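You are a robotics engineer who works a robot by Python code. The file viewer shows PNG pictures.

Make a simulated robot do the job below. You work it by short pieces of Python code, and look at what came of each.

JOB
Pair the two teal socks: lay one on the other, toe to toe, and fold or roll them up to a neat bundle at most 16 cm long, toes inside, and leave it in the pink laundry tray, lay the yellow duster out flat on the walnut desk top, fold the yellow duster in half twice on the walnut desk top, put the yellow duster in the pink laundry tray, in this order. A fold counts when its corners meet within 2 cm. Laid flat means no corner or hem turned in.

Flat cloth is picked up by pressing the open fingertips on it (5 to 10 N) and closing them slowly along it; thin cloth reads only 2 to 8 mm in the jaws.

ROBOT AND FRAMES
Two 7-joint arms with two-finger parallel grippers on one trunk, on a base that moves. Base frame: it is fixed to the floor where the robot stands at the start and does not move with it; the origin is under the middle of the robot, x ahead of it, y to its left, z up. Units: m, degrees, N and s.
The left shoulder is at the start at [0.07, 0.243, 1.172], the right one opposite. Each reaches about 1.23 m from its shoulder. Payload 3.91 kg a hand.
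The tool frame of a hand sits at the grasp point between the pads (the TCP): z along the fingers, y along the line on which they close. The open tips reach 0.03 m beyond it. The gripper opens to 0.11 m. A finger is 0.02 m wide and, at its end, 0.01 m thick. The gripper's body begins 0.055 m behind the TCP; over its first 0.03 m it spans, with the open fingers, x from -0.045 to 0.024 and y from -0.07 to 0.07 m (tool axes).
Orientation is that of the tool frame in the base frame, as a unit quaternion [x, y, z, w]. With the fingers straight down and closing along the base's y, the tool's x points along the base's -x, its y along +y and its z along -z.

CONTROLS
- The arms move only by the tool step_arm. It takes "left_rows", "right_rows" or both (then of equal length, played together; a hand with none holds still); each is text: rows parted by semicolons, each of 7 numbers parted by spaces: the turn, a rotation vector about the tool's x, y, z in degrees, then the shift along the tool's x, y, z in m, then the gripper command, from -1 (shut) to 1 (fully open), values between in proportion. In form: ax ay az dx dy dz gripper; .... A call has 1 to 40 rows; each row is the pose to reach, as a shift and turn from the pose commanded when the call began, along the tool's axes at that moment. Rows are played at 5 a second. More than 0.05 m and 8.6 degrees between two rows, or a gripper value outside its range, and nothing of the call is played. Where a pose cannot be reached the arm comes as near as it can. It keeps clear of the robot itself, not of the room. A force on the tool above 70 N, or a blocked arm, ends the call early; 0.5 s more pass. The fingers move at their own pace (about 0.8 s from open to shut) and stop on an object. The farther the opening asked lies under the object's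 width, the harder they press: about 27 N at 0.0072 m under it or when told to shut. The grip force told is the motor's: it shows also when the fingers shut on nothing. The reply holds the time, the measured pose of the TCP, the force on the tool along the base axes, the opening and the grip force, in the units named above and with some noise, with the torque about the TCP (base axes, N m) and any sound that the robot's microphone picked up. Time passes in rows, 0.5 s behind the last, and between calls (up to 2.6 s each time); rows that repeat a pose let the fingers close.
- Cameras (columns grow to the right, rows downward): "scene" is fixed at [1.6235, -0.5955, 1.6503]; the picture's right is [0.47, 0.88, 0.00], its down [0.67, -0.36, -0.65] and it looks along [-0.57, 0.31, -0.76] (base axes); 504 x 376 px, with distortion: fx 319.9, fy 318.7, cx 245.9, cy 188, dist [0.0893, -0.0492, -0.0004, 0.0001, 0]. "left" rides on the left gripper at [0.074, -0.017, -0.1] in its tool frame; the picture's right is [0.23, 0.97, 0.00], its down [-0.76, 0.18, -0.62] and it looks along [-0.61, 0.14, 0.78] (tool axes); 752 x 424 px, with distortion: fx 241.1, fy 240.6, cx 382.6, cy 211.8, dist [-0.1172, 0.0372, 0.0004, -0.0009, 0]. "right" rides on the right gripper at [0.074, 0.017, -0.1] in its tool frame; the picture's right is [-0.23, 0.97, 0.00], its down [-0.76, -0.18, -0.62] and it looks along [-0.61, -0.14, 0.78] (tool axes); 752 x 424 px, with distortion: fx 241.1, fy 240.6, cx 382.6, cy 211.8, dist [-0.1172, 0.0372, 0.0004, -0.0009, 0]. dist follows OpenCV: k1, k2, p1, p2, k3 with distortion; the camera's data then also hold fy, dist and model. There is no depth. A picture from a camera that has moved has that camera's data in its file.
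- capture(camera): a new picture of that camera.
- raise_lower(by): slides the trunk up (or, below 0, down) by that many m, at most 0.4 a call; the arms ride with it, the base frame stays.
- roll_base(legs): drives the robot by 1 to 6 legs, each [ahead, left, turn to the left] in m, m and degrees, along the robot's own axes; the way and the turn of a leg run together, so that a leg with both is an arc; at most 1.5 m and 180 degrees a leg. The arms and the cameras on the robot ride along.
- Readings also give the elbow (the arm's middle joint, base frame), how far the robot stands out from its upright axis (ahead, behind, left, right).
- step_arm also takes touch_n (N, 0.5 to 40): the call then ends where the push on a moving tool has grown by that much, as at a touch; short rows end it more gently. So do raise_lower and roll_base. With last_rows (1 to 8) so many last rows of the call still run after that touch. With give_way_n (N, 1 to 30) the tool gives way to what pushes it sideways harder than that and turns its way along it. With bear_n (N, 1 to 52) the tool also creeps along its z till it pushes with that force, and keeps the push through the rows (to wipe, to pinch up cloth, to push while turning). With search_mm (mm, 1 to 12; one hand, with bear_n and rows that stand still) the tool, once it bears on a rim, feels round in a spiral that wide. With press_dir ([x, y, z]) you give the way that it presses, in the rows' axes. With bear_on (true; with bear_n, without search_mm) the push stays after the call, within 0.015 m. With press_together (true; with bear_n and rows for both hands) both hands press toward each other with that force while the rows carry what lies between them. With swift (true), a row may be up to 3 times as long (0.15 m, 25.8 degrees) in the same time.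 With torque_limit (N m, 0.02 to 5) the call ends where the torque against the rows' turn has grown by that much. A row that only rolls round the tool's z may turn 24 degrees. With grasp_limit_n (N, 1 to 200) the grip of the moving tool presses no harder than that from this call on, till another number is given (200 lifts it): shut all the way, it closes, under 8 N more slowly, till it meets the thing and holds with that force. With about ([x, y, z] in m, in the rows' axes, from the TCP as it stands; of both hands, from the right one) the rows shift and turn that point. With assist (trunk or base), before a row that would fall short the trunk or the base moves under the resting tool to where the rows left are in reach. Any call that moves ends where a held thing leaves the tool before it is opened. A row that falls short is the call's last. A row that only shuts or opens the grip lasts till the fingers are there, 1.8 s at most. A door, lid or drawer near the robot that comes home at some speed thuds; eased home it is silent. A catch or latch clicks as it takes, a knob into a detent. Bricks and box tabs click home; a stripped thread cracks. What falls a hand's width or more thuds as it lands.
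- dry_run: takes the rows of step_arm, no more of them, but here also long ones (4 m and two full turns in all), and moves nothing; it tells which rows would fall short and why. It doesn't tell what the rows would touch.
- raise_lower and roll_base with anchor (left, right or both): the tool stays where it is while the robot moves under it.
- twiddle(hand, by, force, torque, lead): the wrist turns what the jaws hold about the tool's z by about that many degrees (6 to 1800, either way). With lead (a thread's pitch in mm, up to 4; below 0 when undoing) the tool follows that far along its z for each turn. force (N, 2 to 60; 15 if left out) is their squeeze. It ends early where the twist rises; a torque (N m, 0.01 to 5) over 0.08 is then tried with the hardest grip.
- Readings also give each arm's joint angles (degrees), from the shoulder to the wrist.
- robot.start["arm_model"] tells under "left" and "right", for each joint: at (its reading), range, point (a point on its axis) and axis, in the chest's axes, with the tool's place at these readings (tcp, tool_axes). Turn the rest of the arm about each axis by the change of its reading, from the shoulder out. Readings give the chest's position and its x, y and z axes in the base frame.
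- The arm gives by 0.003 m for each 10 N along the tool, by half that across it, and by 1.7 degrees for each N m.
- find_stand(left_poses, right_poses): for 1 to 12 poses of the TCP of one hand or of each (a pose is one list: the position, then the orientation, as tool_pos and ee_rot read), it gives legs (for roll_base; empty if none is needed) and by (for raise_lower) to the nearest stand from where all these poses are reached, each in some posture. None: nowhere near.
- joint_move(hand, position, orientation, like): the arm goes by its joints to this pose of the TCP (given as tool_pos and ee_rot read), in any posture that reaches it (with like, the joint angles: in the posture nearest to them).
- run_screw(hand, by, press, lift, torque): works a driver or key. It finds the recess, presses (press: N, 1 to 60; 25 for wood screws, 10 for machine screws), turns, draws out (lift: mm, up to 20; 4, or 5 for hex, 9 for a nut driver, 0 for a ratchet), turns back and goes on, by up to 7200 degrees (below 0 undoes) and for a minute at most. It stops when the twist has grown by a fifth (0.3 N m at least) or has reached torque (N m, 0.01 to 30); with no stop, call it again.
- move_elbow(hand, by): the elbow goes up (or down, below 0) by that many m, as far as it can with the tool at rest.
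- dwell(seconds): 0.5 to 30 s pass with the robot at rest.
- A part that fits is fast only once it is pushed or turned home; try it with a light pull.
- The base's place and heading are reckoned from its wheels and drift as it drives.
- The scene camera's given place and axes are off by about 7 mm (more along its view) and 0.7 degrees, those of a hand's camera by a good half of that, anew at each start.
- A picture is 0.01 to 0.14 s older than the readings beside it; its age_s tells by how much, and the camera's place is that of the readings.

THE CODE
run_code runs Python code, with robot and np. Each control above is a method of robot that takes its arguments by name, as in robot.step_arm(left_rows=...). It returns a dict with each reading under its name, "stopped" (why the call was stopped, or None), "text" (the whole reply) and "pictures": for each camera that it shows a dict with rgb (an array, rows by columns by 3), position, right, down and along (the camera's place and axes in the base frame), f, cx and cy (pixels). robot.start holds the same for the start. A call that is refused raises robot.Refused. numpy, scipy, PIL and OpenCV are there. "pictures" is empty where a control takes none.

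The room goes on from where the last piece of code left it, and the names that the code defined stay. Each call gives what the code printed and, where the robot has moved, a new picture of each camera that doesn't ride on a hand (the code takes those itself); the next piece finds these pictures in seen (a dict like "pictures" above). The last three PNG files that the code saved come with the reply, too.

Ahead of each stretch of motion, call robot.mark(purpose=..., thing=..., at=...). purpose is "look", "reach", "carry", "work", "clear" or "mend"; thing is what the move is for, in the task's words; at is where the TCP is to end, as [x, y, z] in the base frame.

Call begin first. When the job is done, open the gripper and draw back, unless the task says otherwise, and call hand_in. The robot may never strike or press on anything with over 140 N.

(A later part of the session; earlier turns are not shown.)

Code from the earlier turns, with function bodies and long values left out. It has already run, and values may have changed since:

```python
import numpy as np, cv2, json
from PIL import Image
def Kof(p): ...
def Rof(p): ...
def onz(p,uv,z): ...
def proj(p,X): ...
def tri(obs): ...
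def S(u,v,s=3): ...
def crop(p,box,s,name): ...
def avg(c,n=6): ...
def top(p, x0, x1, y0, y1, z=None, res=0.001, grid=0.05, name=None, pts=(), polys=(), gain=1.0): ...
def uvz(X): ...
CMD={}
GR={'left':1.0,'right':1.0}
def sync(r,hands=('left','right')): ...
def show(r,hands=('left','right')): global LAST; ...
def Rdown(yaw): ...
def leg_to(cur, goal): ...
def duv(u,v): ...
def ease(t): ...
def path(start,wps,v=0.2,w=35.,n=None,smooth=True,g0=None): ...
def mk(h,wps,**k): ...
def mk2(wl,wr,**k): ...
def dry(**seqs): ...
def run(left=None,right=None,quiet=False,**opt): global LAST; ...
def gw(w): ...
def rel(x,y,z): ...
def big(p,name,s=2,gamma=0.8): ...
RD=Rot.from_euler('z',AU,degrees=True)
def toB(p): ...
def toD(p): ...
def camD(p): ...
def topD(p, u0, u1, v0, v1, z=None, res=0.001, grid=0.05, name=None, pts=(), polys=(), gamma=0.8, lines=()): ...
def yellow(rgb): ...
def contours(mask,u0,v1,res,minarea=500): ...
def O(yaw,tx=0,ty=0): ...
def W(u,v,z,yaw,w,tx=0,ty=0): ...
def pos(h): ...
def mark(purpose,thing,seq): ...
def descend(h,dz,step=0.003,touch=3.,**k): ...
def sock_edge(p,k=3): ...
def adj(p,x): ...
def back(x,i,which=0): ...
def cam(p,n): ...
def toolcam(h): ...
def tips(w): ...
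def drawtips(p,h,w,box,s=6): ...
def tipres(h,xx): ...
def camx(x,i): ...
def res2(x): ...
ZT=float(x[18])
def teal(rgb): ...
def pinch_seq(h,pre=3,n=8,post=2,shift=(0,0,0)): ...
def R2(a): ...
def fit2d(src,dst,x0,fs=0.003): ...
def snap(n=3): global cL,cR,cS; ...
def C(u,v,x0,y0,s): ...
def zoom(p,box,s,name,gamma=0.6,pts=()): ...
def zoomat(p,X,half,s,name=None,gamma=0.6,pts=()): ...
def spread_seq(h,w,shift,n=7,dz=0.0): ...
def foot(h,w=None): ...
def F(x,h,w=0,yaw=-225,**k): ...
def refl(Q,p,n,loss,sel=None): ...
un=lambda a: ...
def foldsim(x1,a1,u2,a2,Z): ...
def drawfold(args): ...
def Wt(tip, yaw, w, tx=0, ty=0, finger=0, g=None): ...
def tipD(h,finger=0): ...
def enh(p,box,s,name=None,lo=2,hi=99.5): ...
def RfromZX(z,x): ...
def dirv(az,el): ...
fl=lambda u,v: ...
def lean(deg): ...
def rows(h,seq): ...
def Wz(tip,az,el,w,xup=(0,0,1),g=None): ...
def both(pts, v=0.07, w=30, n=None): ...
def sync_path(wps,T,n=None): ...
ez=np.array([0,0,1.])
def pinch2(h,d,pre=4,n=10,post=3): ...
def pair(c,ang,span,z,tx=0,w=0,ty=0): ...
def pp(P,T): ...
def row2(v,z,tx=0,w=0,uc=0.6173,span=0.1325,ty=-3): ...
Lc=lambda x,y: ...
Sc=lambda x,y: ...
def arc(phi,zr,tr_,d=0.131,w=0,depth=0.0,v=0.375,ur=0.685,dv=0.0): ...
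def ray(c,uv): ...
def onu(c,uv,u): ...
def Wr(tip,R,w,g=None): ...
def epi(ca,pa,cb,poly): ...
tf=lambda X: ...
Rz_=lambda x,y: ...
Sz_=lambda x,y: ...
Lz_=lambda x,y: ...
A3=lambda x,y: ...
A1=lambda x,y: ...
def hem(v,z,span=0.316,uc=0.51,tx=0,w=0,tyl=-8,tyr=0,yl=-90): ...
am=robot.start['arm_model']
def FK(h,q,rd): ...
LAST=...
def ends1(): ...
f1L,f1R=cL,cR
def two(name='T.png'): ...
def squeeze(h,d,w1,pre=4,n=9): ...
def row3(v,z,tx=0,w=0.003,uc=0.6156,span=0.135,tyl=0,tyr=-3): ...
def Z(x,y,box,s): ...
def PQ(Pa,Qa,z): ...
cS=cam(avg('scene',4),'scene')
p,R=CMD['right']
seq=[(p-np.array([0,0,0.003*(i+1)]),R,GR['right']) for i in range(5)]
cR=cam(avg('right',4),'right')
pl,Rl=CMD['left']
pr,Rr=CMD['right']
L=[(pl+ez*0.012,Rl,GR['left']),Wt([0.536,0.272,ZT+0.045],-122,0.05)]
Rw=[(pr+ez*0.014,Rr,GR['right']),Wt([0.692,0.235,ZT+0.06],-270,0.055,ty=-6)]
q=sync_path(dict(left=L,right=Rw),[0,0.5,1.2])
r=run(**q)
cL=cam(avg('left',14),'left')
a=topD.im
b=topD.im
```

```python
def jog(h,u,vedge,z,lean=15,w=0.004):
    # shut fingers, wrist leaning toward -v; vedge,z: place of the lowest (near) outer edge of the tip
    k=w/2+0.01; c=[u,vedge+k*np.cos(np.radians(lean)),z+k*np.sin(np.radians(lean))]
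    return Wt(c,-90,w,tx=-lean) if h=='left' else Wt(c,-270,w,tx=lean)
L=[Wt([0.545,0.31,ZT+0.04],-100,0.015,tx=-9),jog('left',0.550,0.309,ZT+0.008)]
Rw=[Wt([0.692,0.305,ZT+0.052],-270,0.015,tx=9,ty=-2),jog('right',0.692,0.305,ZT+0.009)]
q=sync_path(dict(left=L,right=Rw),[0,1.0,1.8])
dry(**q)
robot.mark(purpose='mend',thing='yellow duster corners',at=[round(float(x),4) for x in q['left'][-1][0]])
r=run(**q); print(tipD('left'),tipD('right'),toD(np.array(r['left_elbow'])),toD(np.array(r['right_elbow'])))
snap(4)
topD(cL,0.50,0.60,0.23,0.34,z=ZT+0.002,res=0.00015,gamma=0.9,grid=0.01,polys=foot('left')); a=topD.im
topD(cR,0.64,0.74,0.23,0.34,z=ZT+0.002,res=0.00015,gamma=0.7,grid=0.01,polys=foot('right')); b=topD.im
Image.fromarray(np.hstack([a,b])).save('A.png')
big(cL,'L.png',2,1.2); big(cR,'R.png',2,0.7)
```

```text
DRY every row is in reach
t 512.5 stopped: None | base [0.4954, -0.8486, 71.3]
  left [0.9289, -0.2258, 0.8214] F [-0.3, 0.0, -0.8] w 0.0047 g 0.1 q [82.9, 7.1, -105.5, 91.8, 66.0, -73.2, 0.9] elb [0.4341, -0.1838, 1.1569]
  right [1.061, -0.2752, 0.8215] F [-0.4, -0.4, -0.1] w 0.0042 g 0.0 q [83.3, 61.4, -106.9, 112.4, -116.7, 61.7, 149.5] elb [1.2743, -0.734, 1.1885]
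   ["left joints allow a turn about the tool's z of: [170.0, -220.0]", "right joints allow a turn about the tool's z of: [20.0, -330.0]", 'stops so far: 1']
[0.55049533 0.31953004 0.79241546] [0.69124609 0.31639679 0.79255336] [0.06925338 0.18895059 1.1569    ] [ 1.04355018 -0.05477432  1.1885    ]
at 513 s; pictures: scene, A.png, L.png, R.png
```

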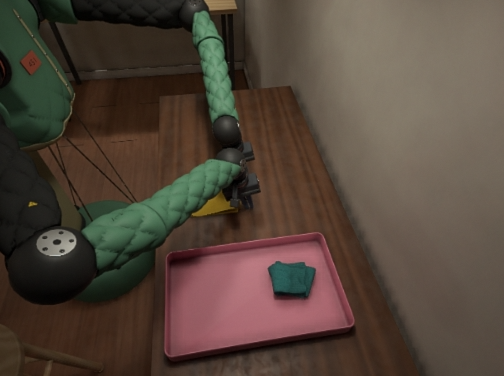

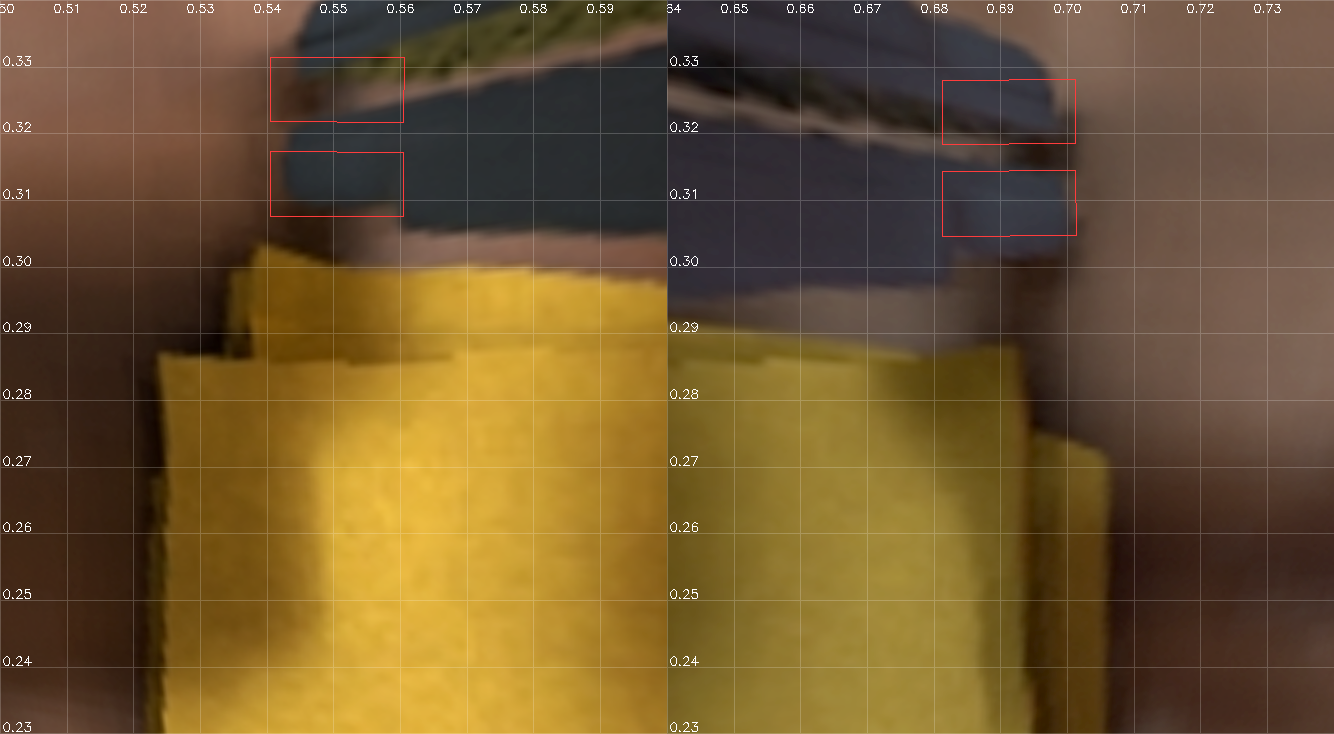

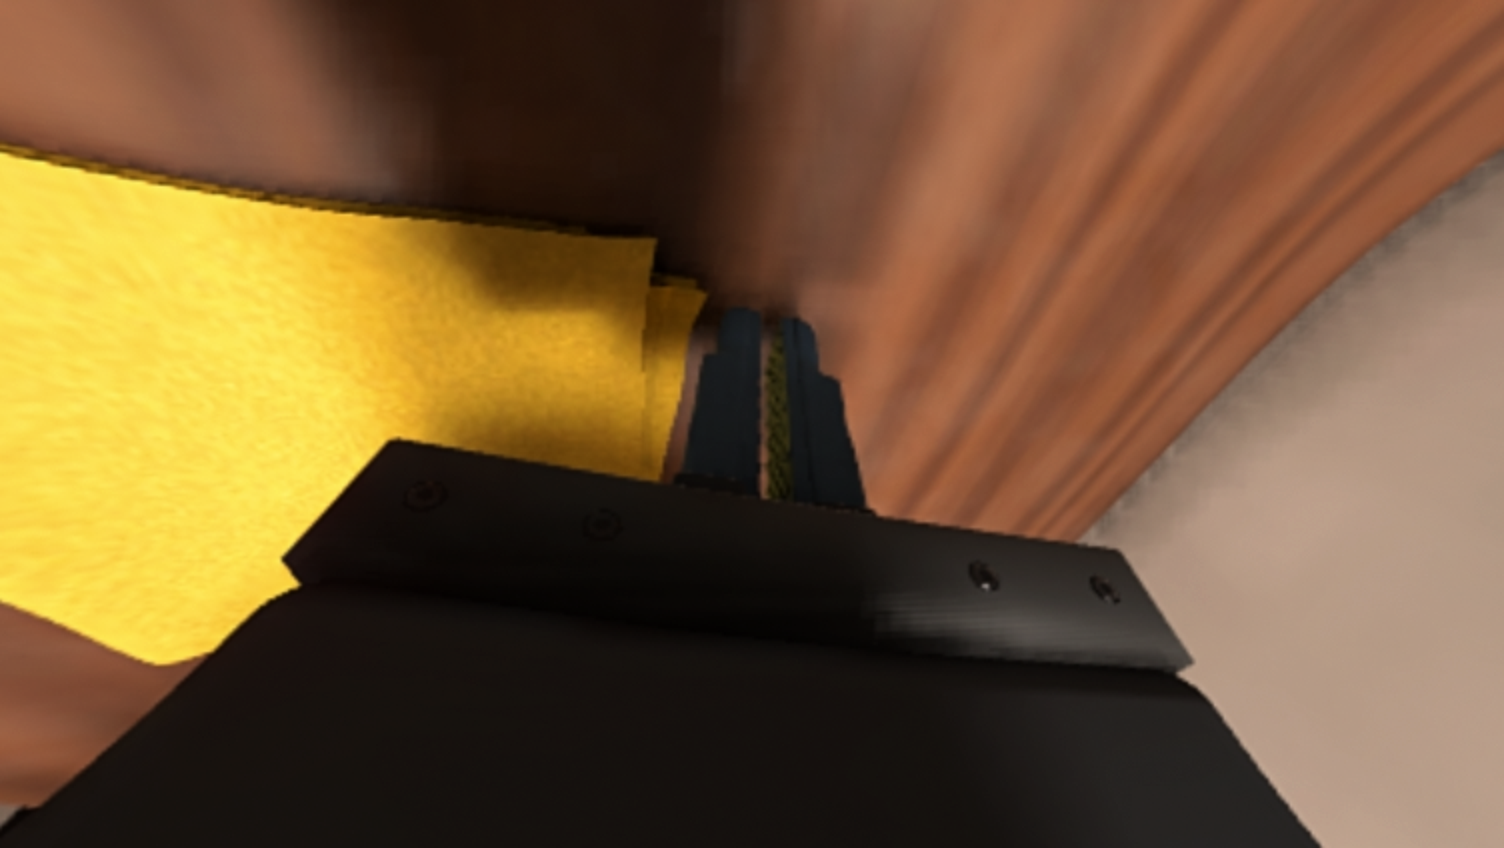

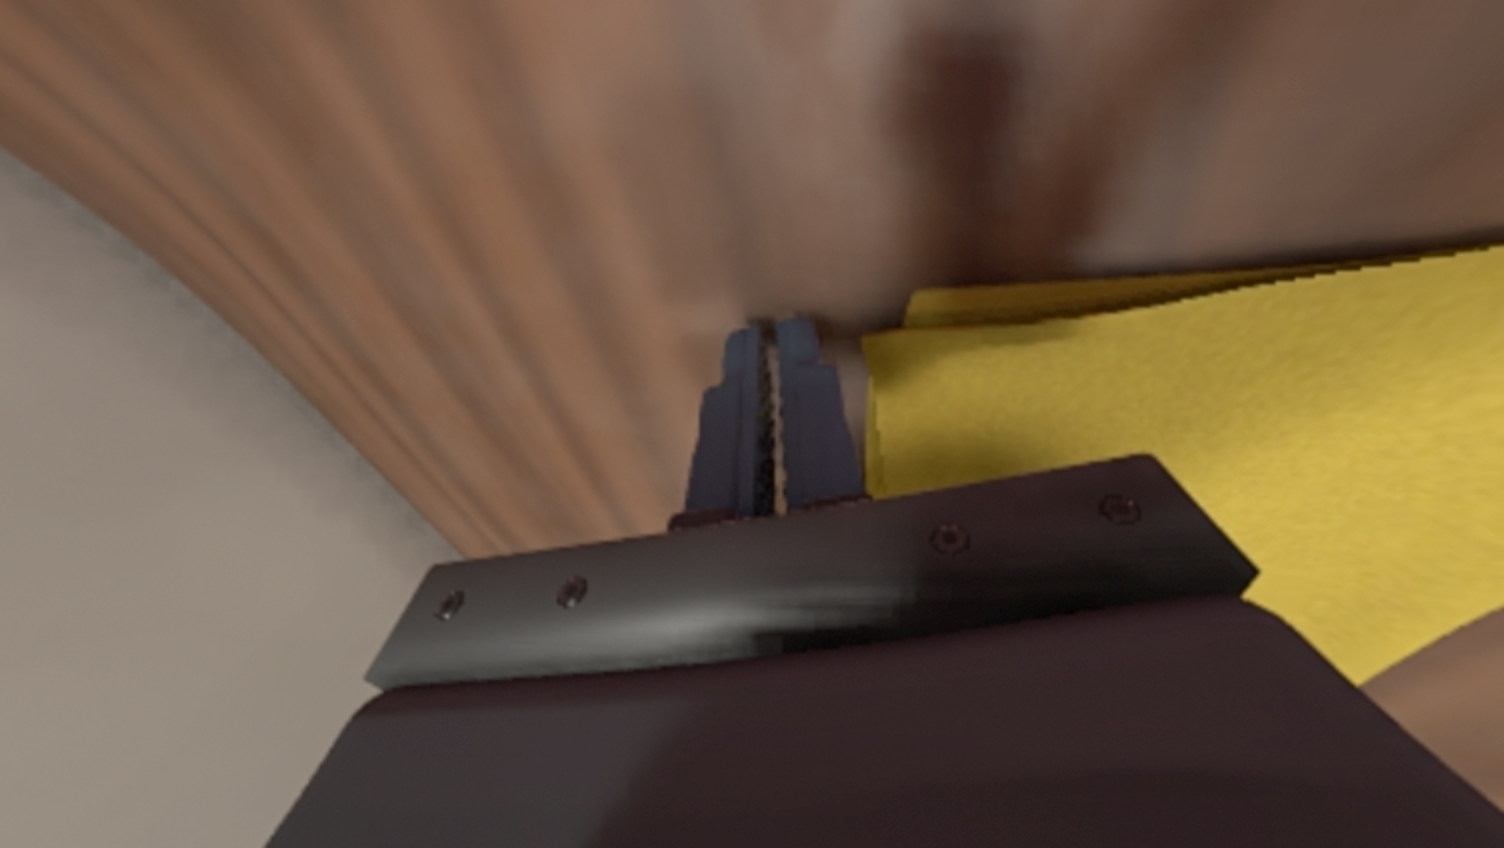

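```python
sync(LAST,('left','right'))
def slide(h,d,n,dz=0.006):
    p,R=CMD[h]; g=GR[h]
    return [(p-ez*dz*t,R,g) for t in (0.5,1.0,1.0) if dz>0]+[(p-ez*dz+RD.apply(np.array([d[0],d[1],0.]))*(i+1)/n,R,g) for i in range(n)]
sl=slide('left',(-0.005,-0.027),9); sr=slide('right',(0.002,-0.022),9)
robot.mark(purpose='mend',thing='yellow duster corners',at=[round(float(x),4) for x in sl[-1][0]])
r=run(left=sl,right=sr,bear_n=2.5); print(tipD('left'),tipD('right'))
def both(z=0.002):
    topD(cL,0.50,0.60,0.17,0.32,z=ZT+z,res=0.00015,gamma=0.9,grid=0.01,polys=foot('left')); a=topD.im
    topD(cR,0.64,0.74,0.17,0.32,z=ZT+z,res=0.00015,gamma=0.7,grid=0.01,polys=foot('right')); b=topD.im
    Image.fromarray(np.hstack([a,b])).save('A.png')
snap(4); both()
big(cL,'L.png',2,1.2); big(cR,'R.png',2,0.7)
```

```text
t 515.3 stopped: None | base [0.4954, -0.8486, 71.3]
  left [0.9158, -0.2459, 0.8122] F [3.6, 5.0, 5.0] w 0.0034 g 0.1 q [82.1, 7.7, -106.0, 94.8, 63.8, -73.8, 3.7] elb [0.4277, -0.1882, 1.1468]
  right [1.0565, -0.2941, 0.813] F [1.2, 6.6, 6.4] w 0.0027 g 0.0 q [81.9, 62.6, -106.8, 114.5, -119.1, 61.8, 151.4] elb [1.279, -0.7466, 1.1821]
   ["left joints allow a turn about the tool's z of: [180.0, -220.0]", "right joints allow a turn about the tool's z of: [20.0, -330.0]", 'stops so far: 1']
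[0.54474303 0.29647845 0.78327955] [0.6933841  0.29721325 0.78409311]
at 515 s; pictures: scene, A.png, L.png, R.png
```

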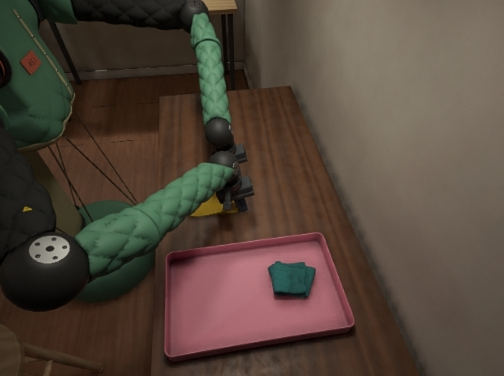

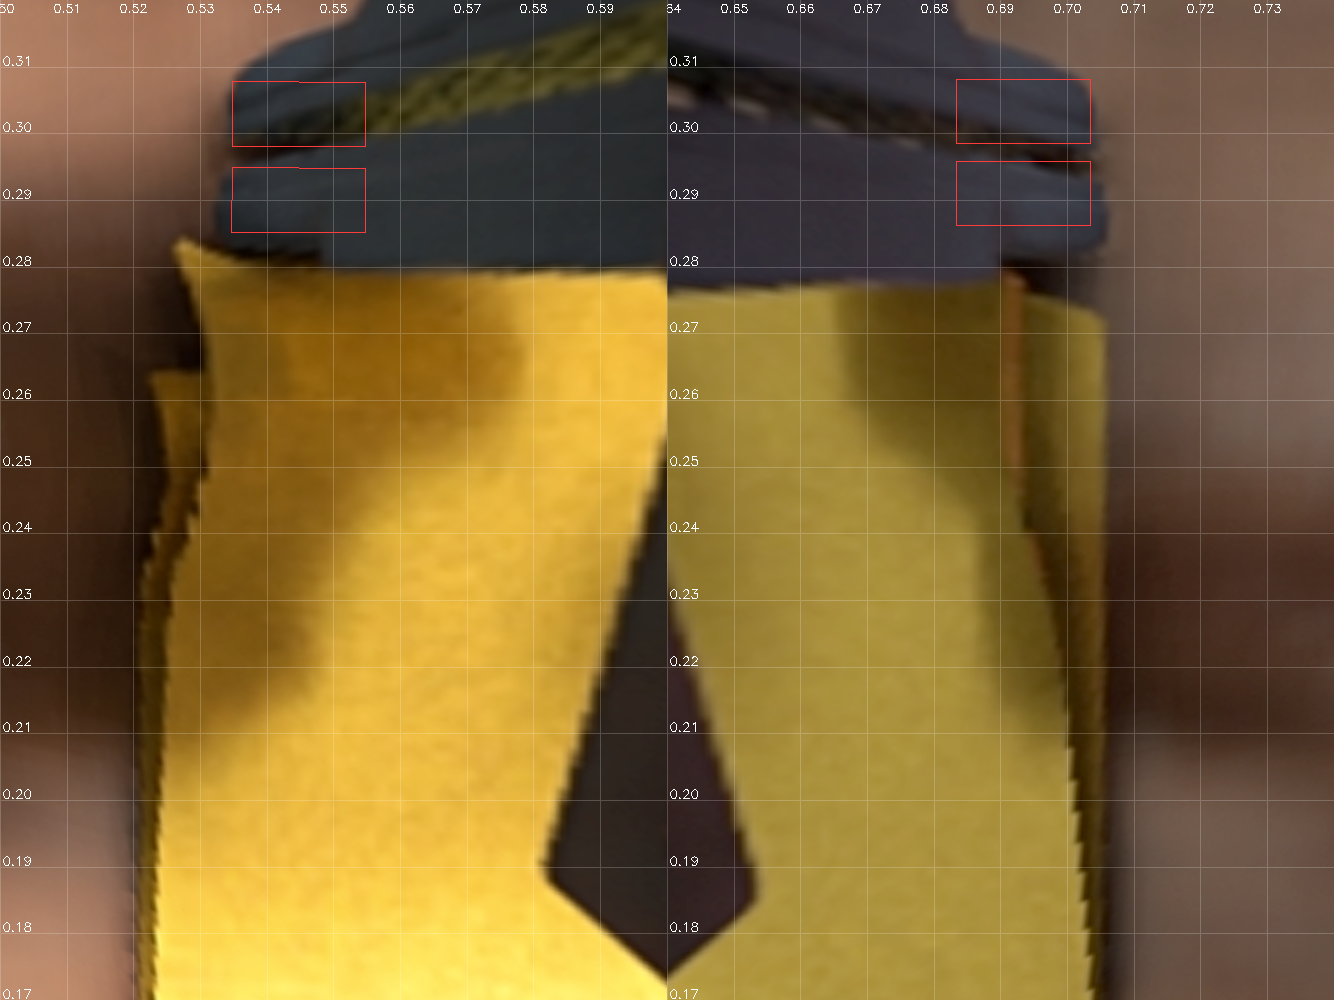

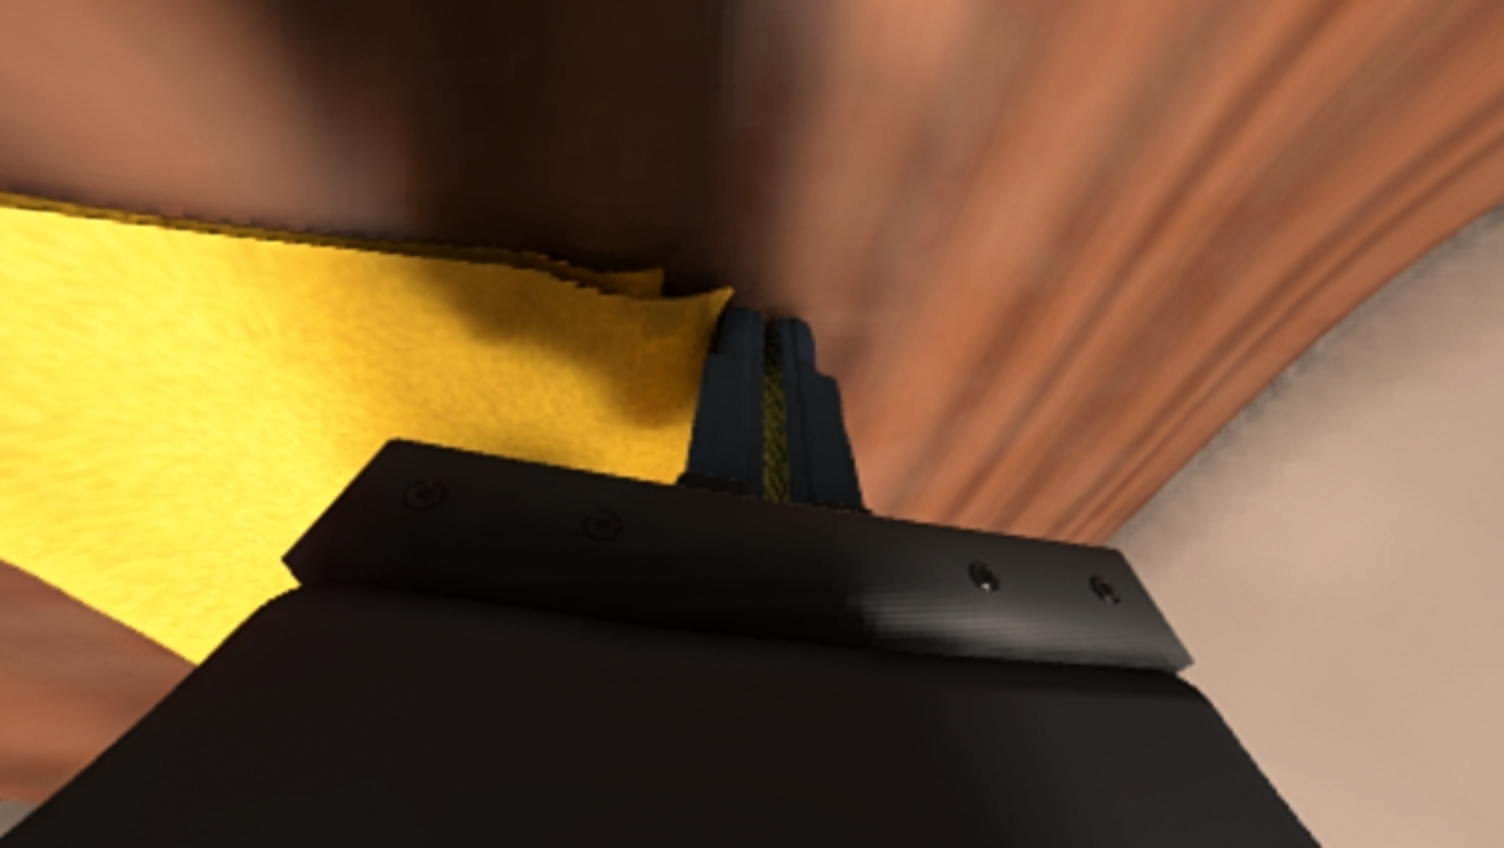

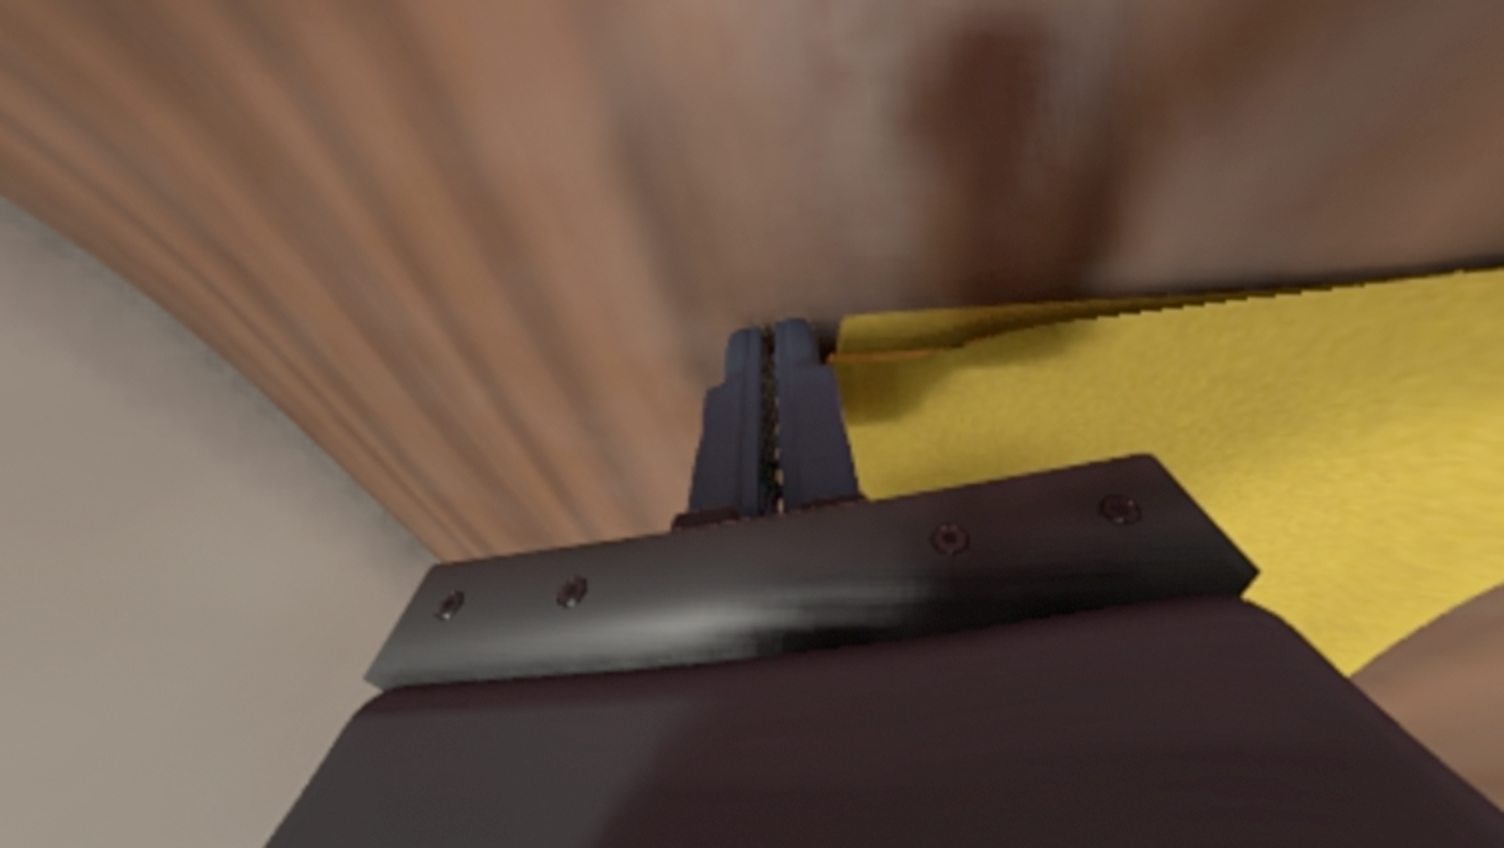

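```python
topD(f1L,0.49,0.75,0.04,0.20,z=ZT+0.002,res=0.00025,gamma=1.3,grid=0.01); a=topD.im
topD(f1R,0.49,0.75,0.32,0.48,z=ZT+0.002,res=0.00025,gamma=0.8,grid=0.01); b=topD.im
Image.fromarray(np.vstack([b,a])).save('A.png'); print(f1L['position'],f1R['position'])
```

```text
[0.74625725 0.02772561 0.98185797] [0.78011285 0.48603705 0.97871612]
at 515 s; pictures: A.png
```

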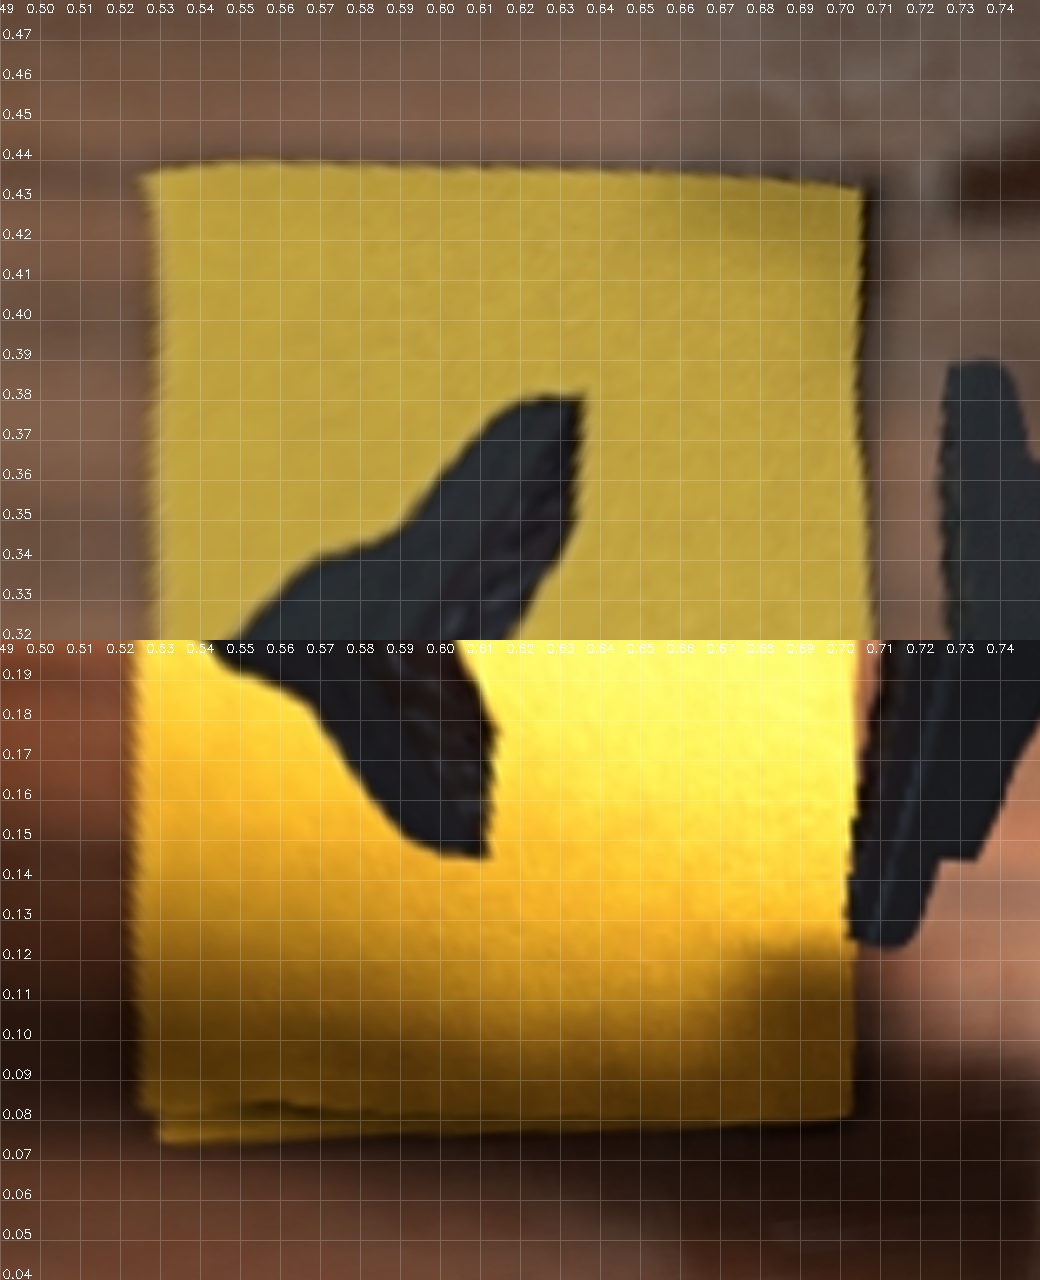

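```python
for h in ('left','right'): print(h,am[h]['range'])
def longdry(h,wps):
    r=robot.dry_run(**{h+'_rows':rows(h,wps)}); print(h,r['text'][:900]); 
longdry('right',[Wt([0.695,0.34,0.83],-270,0.03,tx=0),Wt([0.695,0.30,0.81],-270,0.03,tx=-45,ty=-10),Wt([0.695,0.26,0.80],-270,0.03,tx=-50,ty=-10),Wt([0.695,0.22,0.89],-270,0.0,tx=-40,ty=-10),Wt([0.695,0.11,0.93],-270,0.0,tx=-10,ty=-5),Wt([0.695,0.0,0.89],-270,0.0,tx=5,ty=-3),Wt([0.695,-0.04,0.87],-270,0.0,tx=10,ty=-3)])
longdry('left',[Wt([0.55,0.34,0.83],-90,0.03,tx=0),Wt([0.58,0.30,0.81],-90,0.03,tx=45,ty=-10),Wt([0.58,0.26,0.80],-90,0.03,tx=50,ty=-10),Wt([0.55,0.22,0.89],-90,0.0,tx=40,ty=-10),Wt([0.55,0.11,0.93],-90,0.0,tx=10,ty=-5),Wt([0.55,0.0,0.89],-90,0.0,tx=-10,ty=-3),Wt([0.55,-0.04,0.87],-90,0.0,tx=-25,ty=-3)])
```

```text
left [[-66.0, 170.0], [-23.0, 147.0], [-147.0, 147.0], [2.0, 144.0], [-164.0, 164.0], [-115.0, 115.0], [-172.0, 172.0]]
right [[-66.0, 170.0], [-23.0, 147.0], [-147.0, 147.0], [2.0, 144.0], [-164.0, 164.0], [-115.0, 115.0], [-172.0, 172.0]]
right right hand would fall short: row 6, 7 (row 6: joint 4 at its end (1 is at the shoulder); short by 0.025 m and 3.0 degrees; the last pose is in reach with the trunk moved by 0.15 m; with assist the robot looks for a place from which the rows are in reach)
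left every row is in reach
at 515 s; pictures: scene
```

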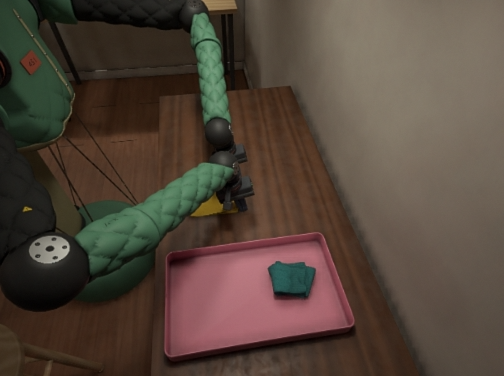

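```python
sync(LAST,('left','right'))
def HL(p,lean,w,ty=0,yaw=-90,f=1): return Wt(p,yaw,w,tx=lean,ty=ty,finger=f)     # p: inner tip edge of the far (lower) finger; lean>0: wrist toward the wall
def HR(p,lean,w,ty=0,yaw=-270,f=1): return Wt(p,yaw,w,tx=-lean,ty=ty,finger=-f)
L=[Wt([0.547,0.312,ZT+0.009],-90,0.004,tx=-12),HL([0.553,0.335,ZT+0.025],15,0.025,-3),HL([0.56,0.345,ZT+0.025],47,0.045,-6)]
Rw=[Wt([0.694,0.310,ZT+0.009],-270,0.004,tx=12),HR([0.697,0.325,ZT+0.02],15,0.025,-3),HR([0.698,0.312,ZT+0.018],47,0.04,-5)]
q=sync_path(dict(left=L,right=Rw),[0,0.5,1.5,2.6])
dry(**q)
robot.mark(purpose='mend',thing='yellow duster top half',at=[round(float(x),4) for x in q['right'][-1][0]])
```

```text
DRY every row is in reach
at 515 s; pictures: scene
```

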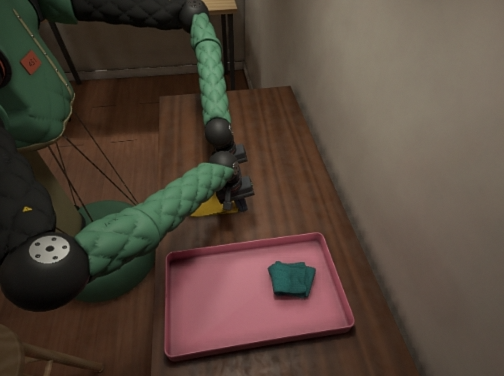

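```python
r=LAST
for h in ('left','right'):
    f=FK(h,r[h+'_joint angles'],r); print(h,{k:np.round(v,3) for k,v in f.items()},np.linalg.norm(f['wrist']-f['tip']))
def clear(seq):
    out=[]
    for p,R,g in seq:
        pts=np.array([[x,y,z] for x in(-0.045,0.024) for y in(-0.07,0.07) for z in (-0.055,-0.085)])
        B=np.array([toD(p+R.apply(a)) for a in pts]); w=(g+1)/2*0.11
        T=np.array([toD(p+R.apply([x,y,0.03])) for x in(-.01,.01) for y in(-w/2-.01,w/2+.01)])
        out.append((B[:,2].min()-ZT,T[:,2].min()-ZT,toD(p+R.apply([0,0,-DW]))[1]))
    return np.round(np.array(out),3)
DW=np.linalg.norm(f['wrist']-f['tcp'])
print(np.hstack([clear(q['left']),clear(q['right'])]))
cS=cam(avg('scene',4),'scene')
zoom(cS,(150,80,420,376),3,'S.png',0.7,pts=[[u,v,ZT] for u in (0.2,0.5,0.8,1.1) for v in (0.60,0.62,0.65)])
```

```text
left {'elbow': array([0.065, 0.189, 1.146]), 'wrist': array([0.542, 0.232, 1.   ]), 'tcp': array([0.544, 0.284, 0.817]), 'tip': array([0.544, 0.292, 0.788]), 'cam': array([0.469, 0.257, 0.913])} 0.21990129008297038
right {'elbow': array([ 1.053, -0.062,  1.18 ]), 'wrist': array([0.69 , 0.232, 1.   ]), 'tcp': array([0.691, 0.284, 0.817]), 'tip': array([0.691, 0.292, 0.788]), 'cam': array([0.764, 0.257, 0.914])} 0.22000140730096987
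[[ 0.067 -0.     0.242  0.067  0.     0.242]
 [ 0.07   0.002  0.25   0.071  0.002  0.25 ]
 [ 0.075  0.005  0.261  0.075  0.005  0.26 ]
 [ 0.083  0.008  0.278  0.083  0.008  0.276]
 [ 0.094  0.013  0.301  0.093  0.012  0.298]
 [ 0.101  0.018  0.324  0.099  0.016  0.32 ]
 [ 0.098  0.021  0.347  0.095  0.017  0.341]
 [ 0.094  0.022  0.369  0.089  0.017  0.361]
 [ 0.087  0.022  0.391  0.082  0.016  0.379]
 [ 0.08   0.021  0.413  0.073  0.015  0.397]
 [ 0.072  0.02   0.434  0.065  0.013  0.414]
 [ 0.063  0.019  0.454  0.056  0.012  0.431]
 [ 0.055  0.018  0.473  0.047  0.011  0.446]
 [ 0.049  0.017  0.485  0.04   0.01   0.455]
 [ 0.046  0.017  0.491  0.037  0.01   0.459]]
at 515 s; pictures: S.png
```

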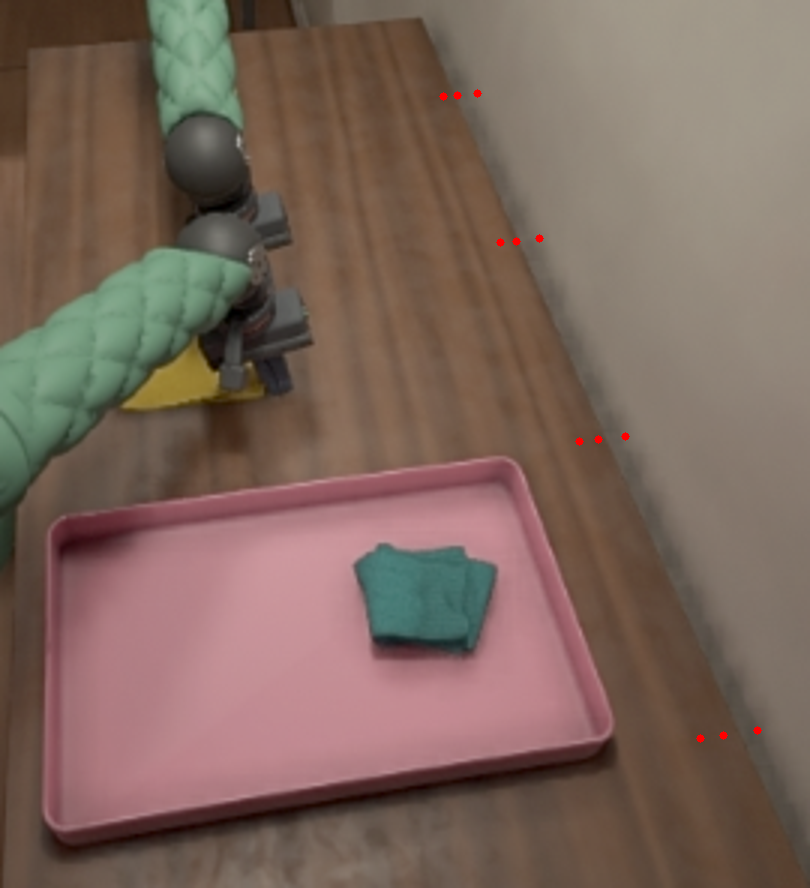

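```python
robot.mark(purpose='mend',thing='yellow duster top half',at=[round(float(x),4) for x in q['right'][-1][0]])
r=run(**q); print(tipD('left',1),tipD('right',-1),toD(np.array(r['left_elbow'])),toD(np.array(r['right_elbow'])))
snap(6)
big(cL,'L.png',2,1.1); big(cR,'R.png',2,0.7); zoomat(cS,[0.615,0.24,ZT],60,8,'S.png',0.8)
```

```text
t 518.9 stopped: None | base [0.4953, -0.8486, 71.3]
  left [0.948, -0.1921, 0.8397] F [0.4, 0.0, 0.1] w 0.0448 g 0.1 q [72.5, -2.0, -88.4, 52.3, 115.8, -104.1, -35.3] elb [0.5075, -0.2351, 1.0709]
  right [1.0723, -0.2693, 0.8312] F [-0.5, -0.2, -0.3] w 0.0402 g 0.1 q [82.0, 45.8, -106.1, 80.4, -62.7, 104.6, 121.9] elb [1.221, -0.6009, 1.1633]
   ["left joints allow a turn about the tool's z of: [130.0, -220.0]", "right joints allow a turn about the tool's z of: [60.0, -290.0]", 'stops so far: 1']
[0.56111087 0.34313693 0.80306528] [0.69709959 0.30921347 0.79625648] [0.15543041 0.16460373 1.0709    ] [0.94949193 0.05343634 1.1633    ]
at 519 s; pictures: scene, L.png, R.png, S.png
```

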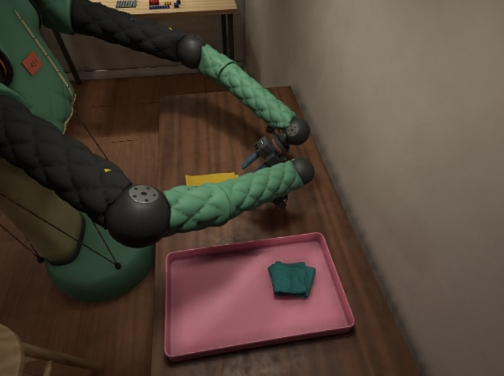

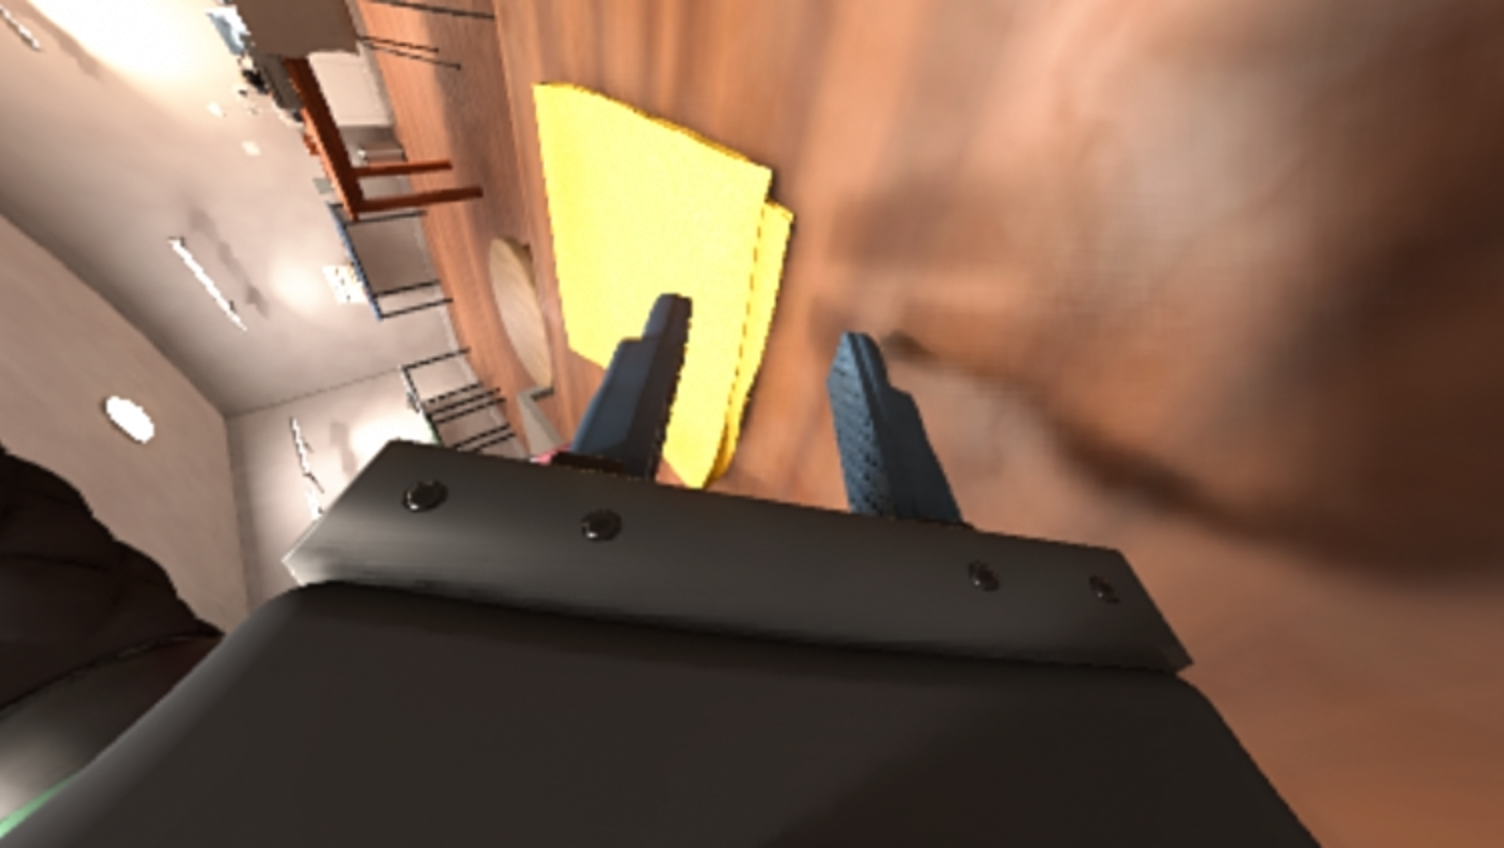

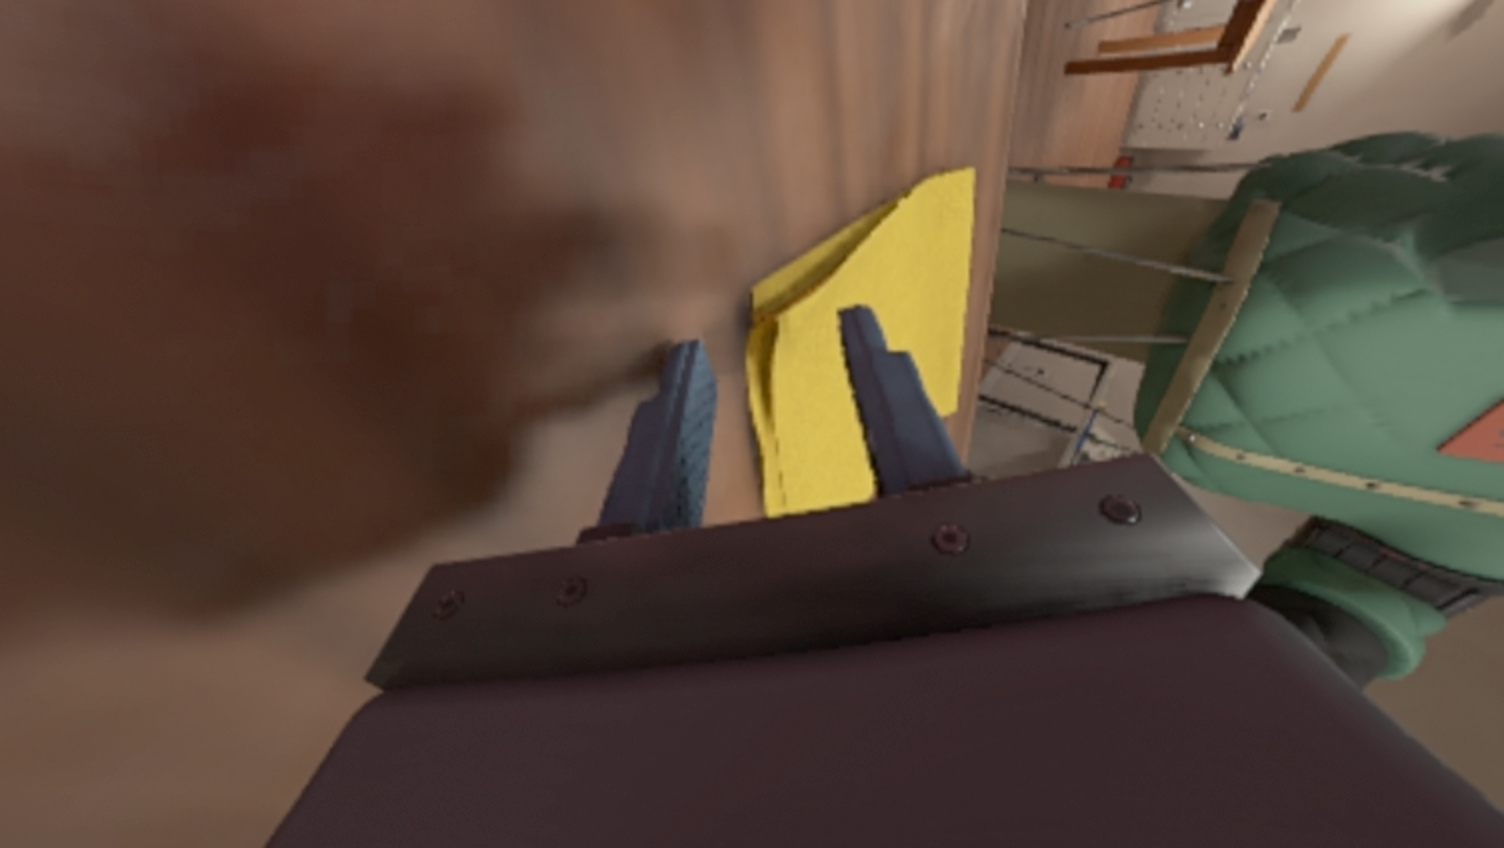

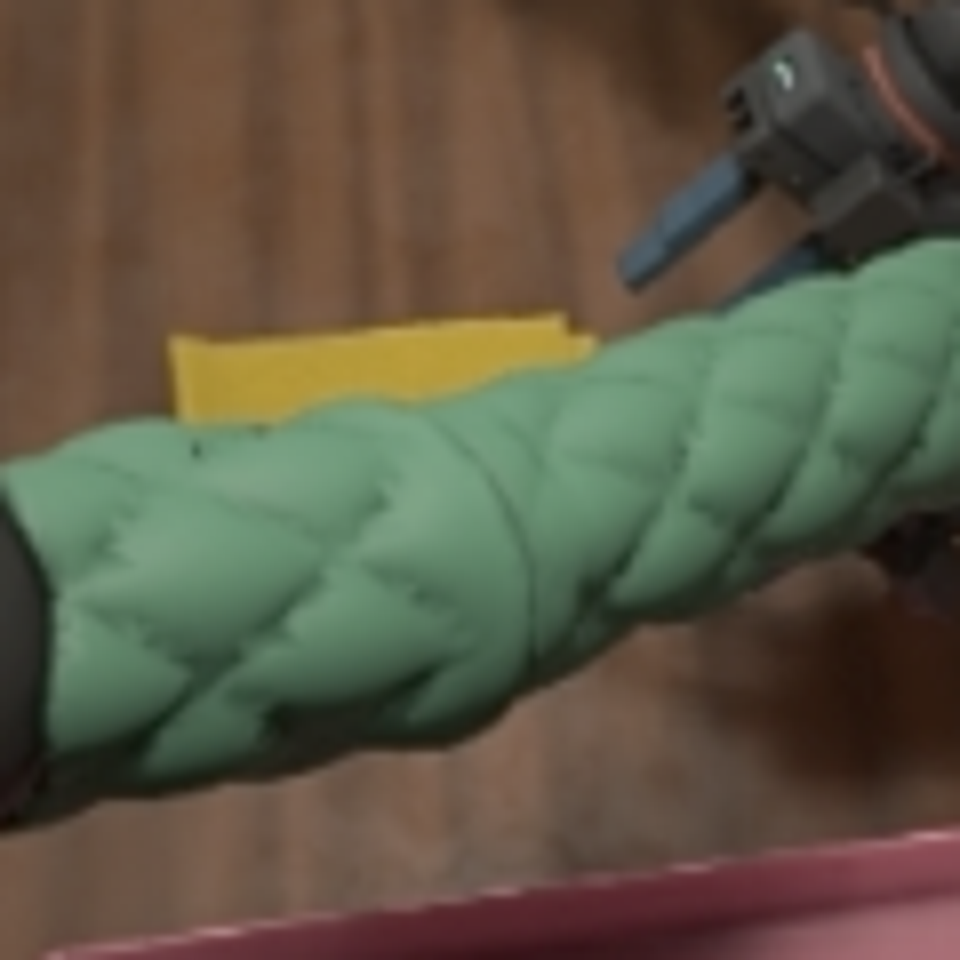

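```python
zoom(cR,(350,125,440,265),8,'A.png',0.8)
zoom(cL,(325,190,385,250),14,'B.png',2.0)
topD(cL,0.50,0.60,0.23,0.33,z=ZT+0.003,res=0.00015,gamma=2.0,grid=0.01,name='C.png')
print(cL['position'],cR['position'])
```

```text
[0.47624697 0.41214563 0.91436155] [0.78184847 0.38210119 0.90369129]
at 519 s; pictures: A.png, B.png, C.png
```

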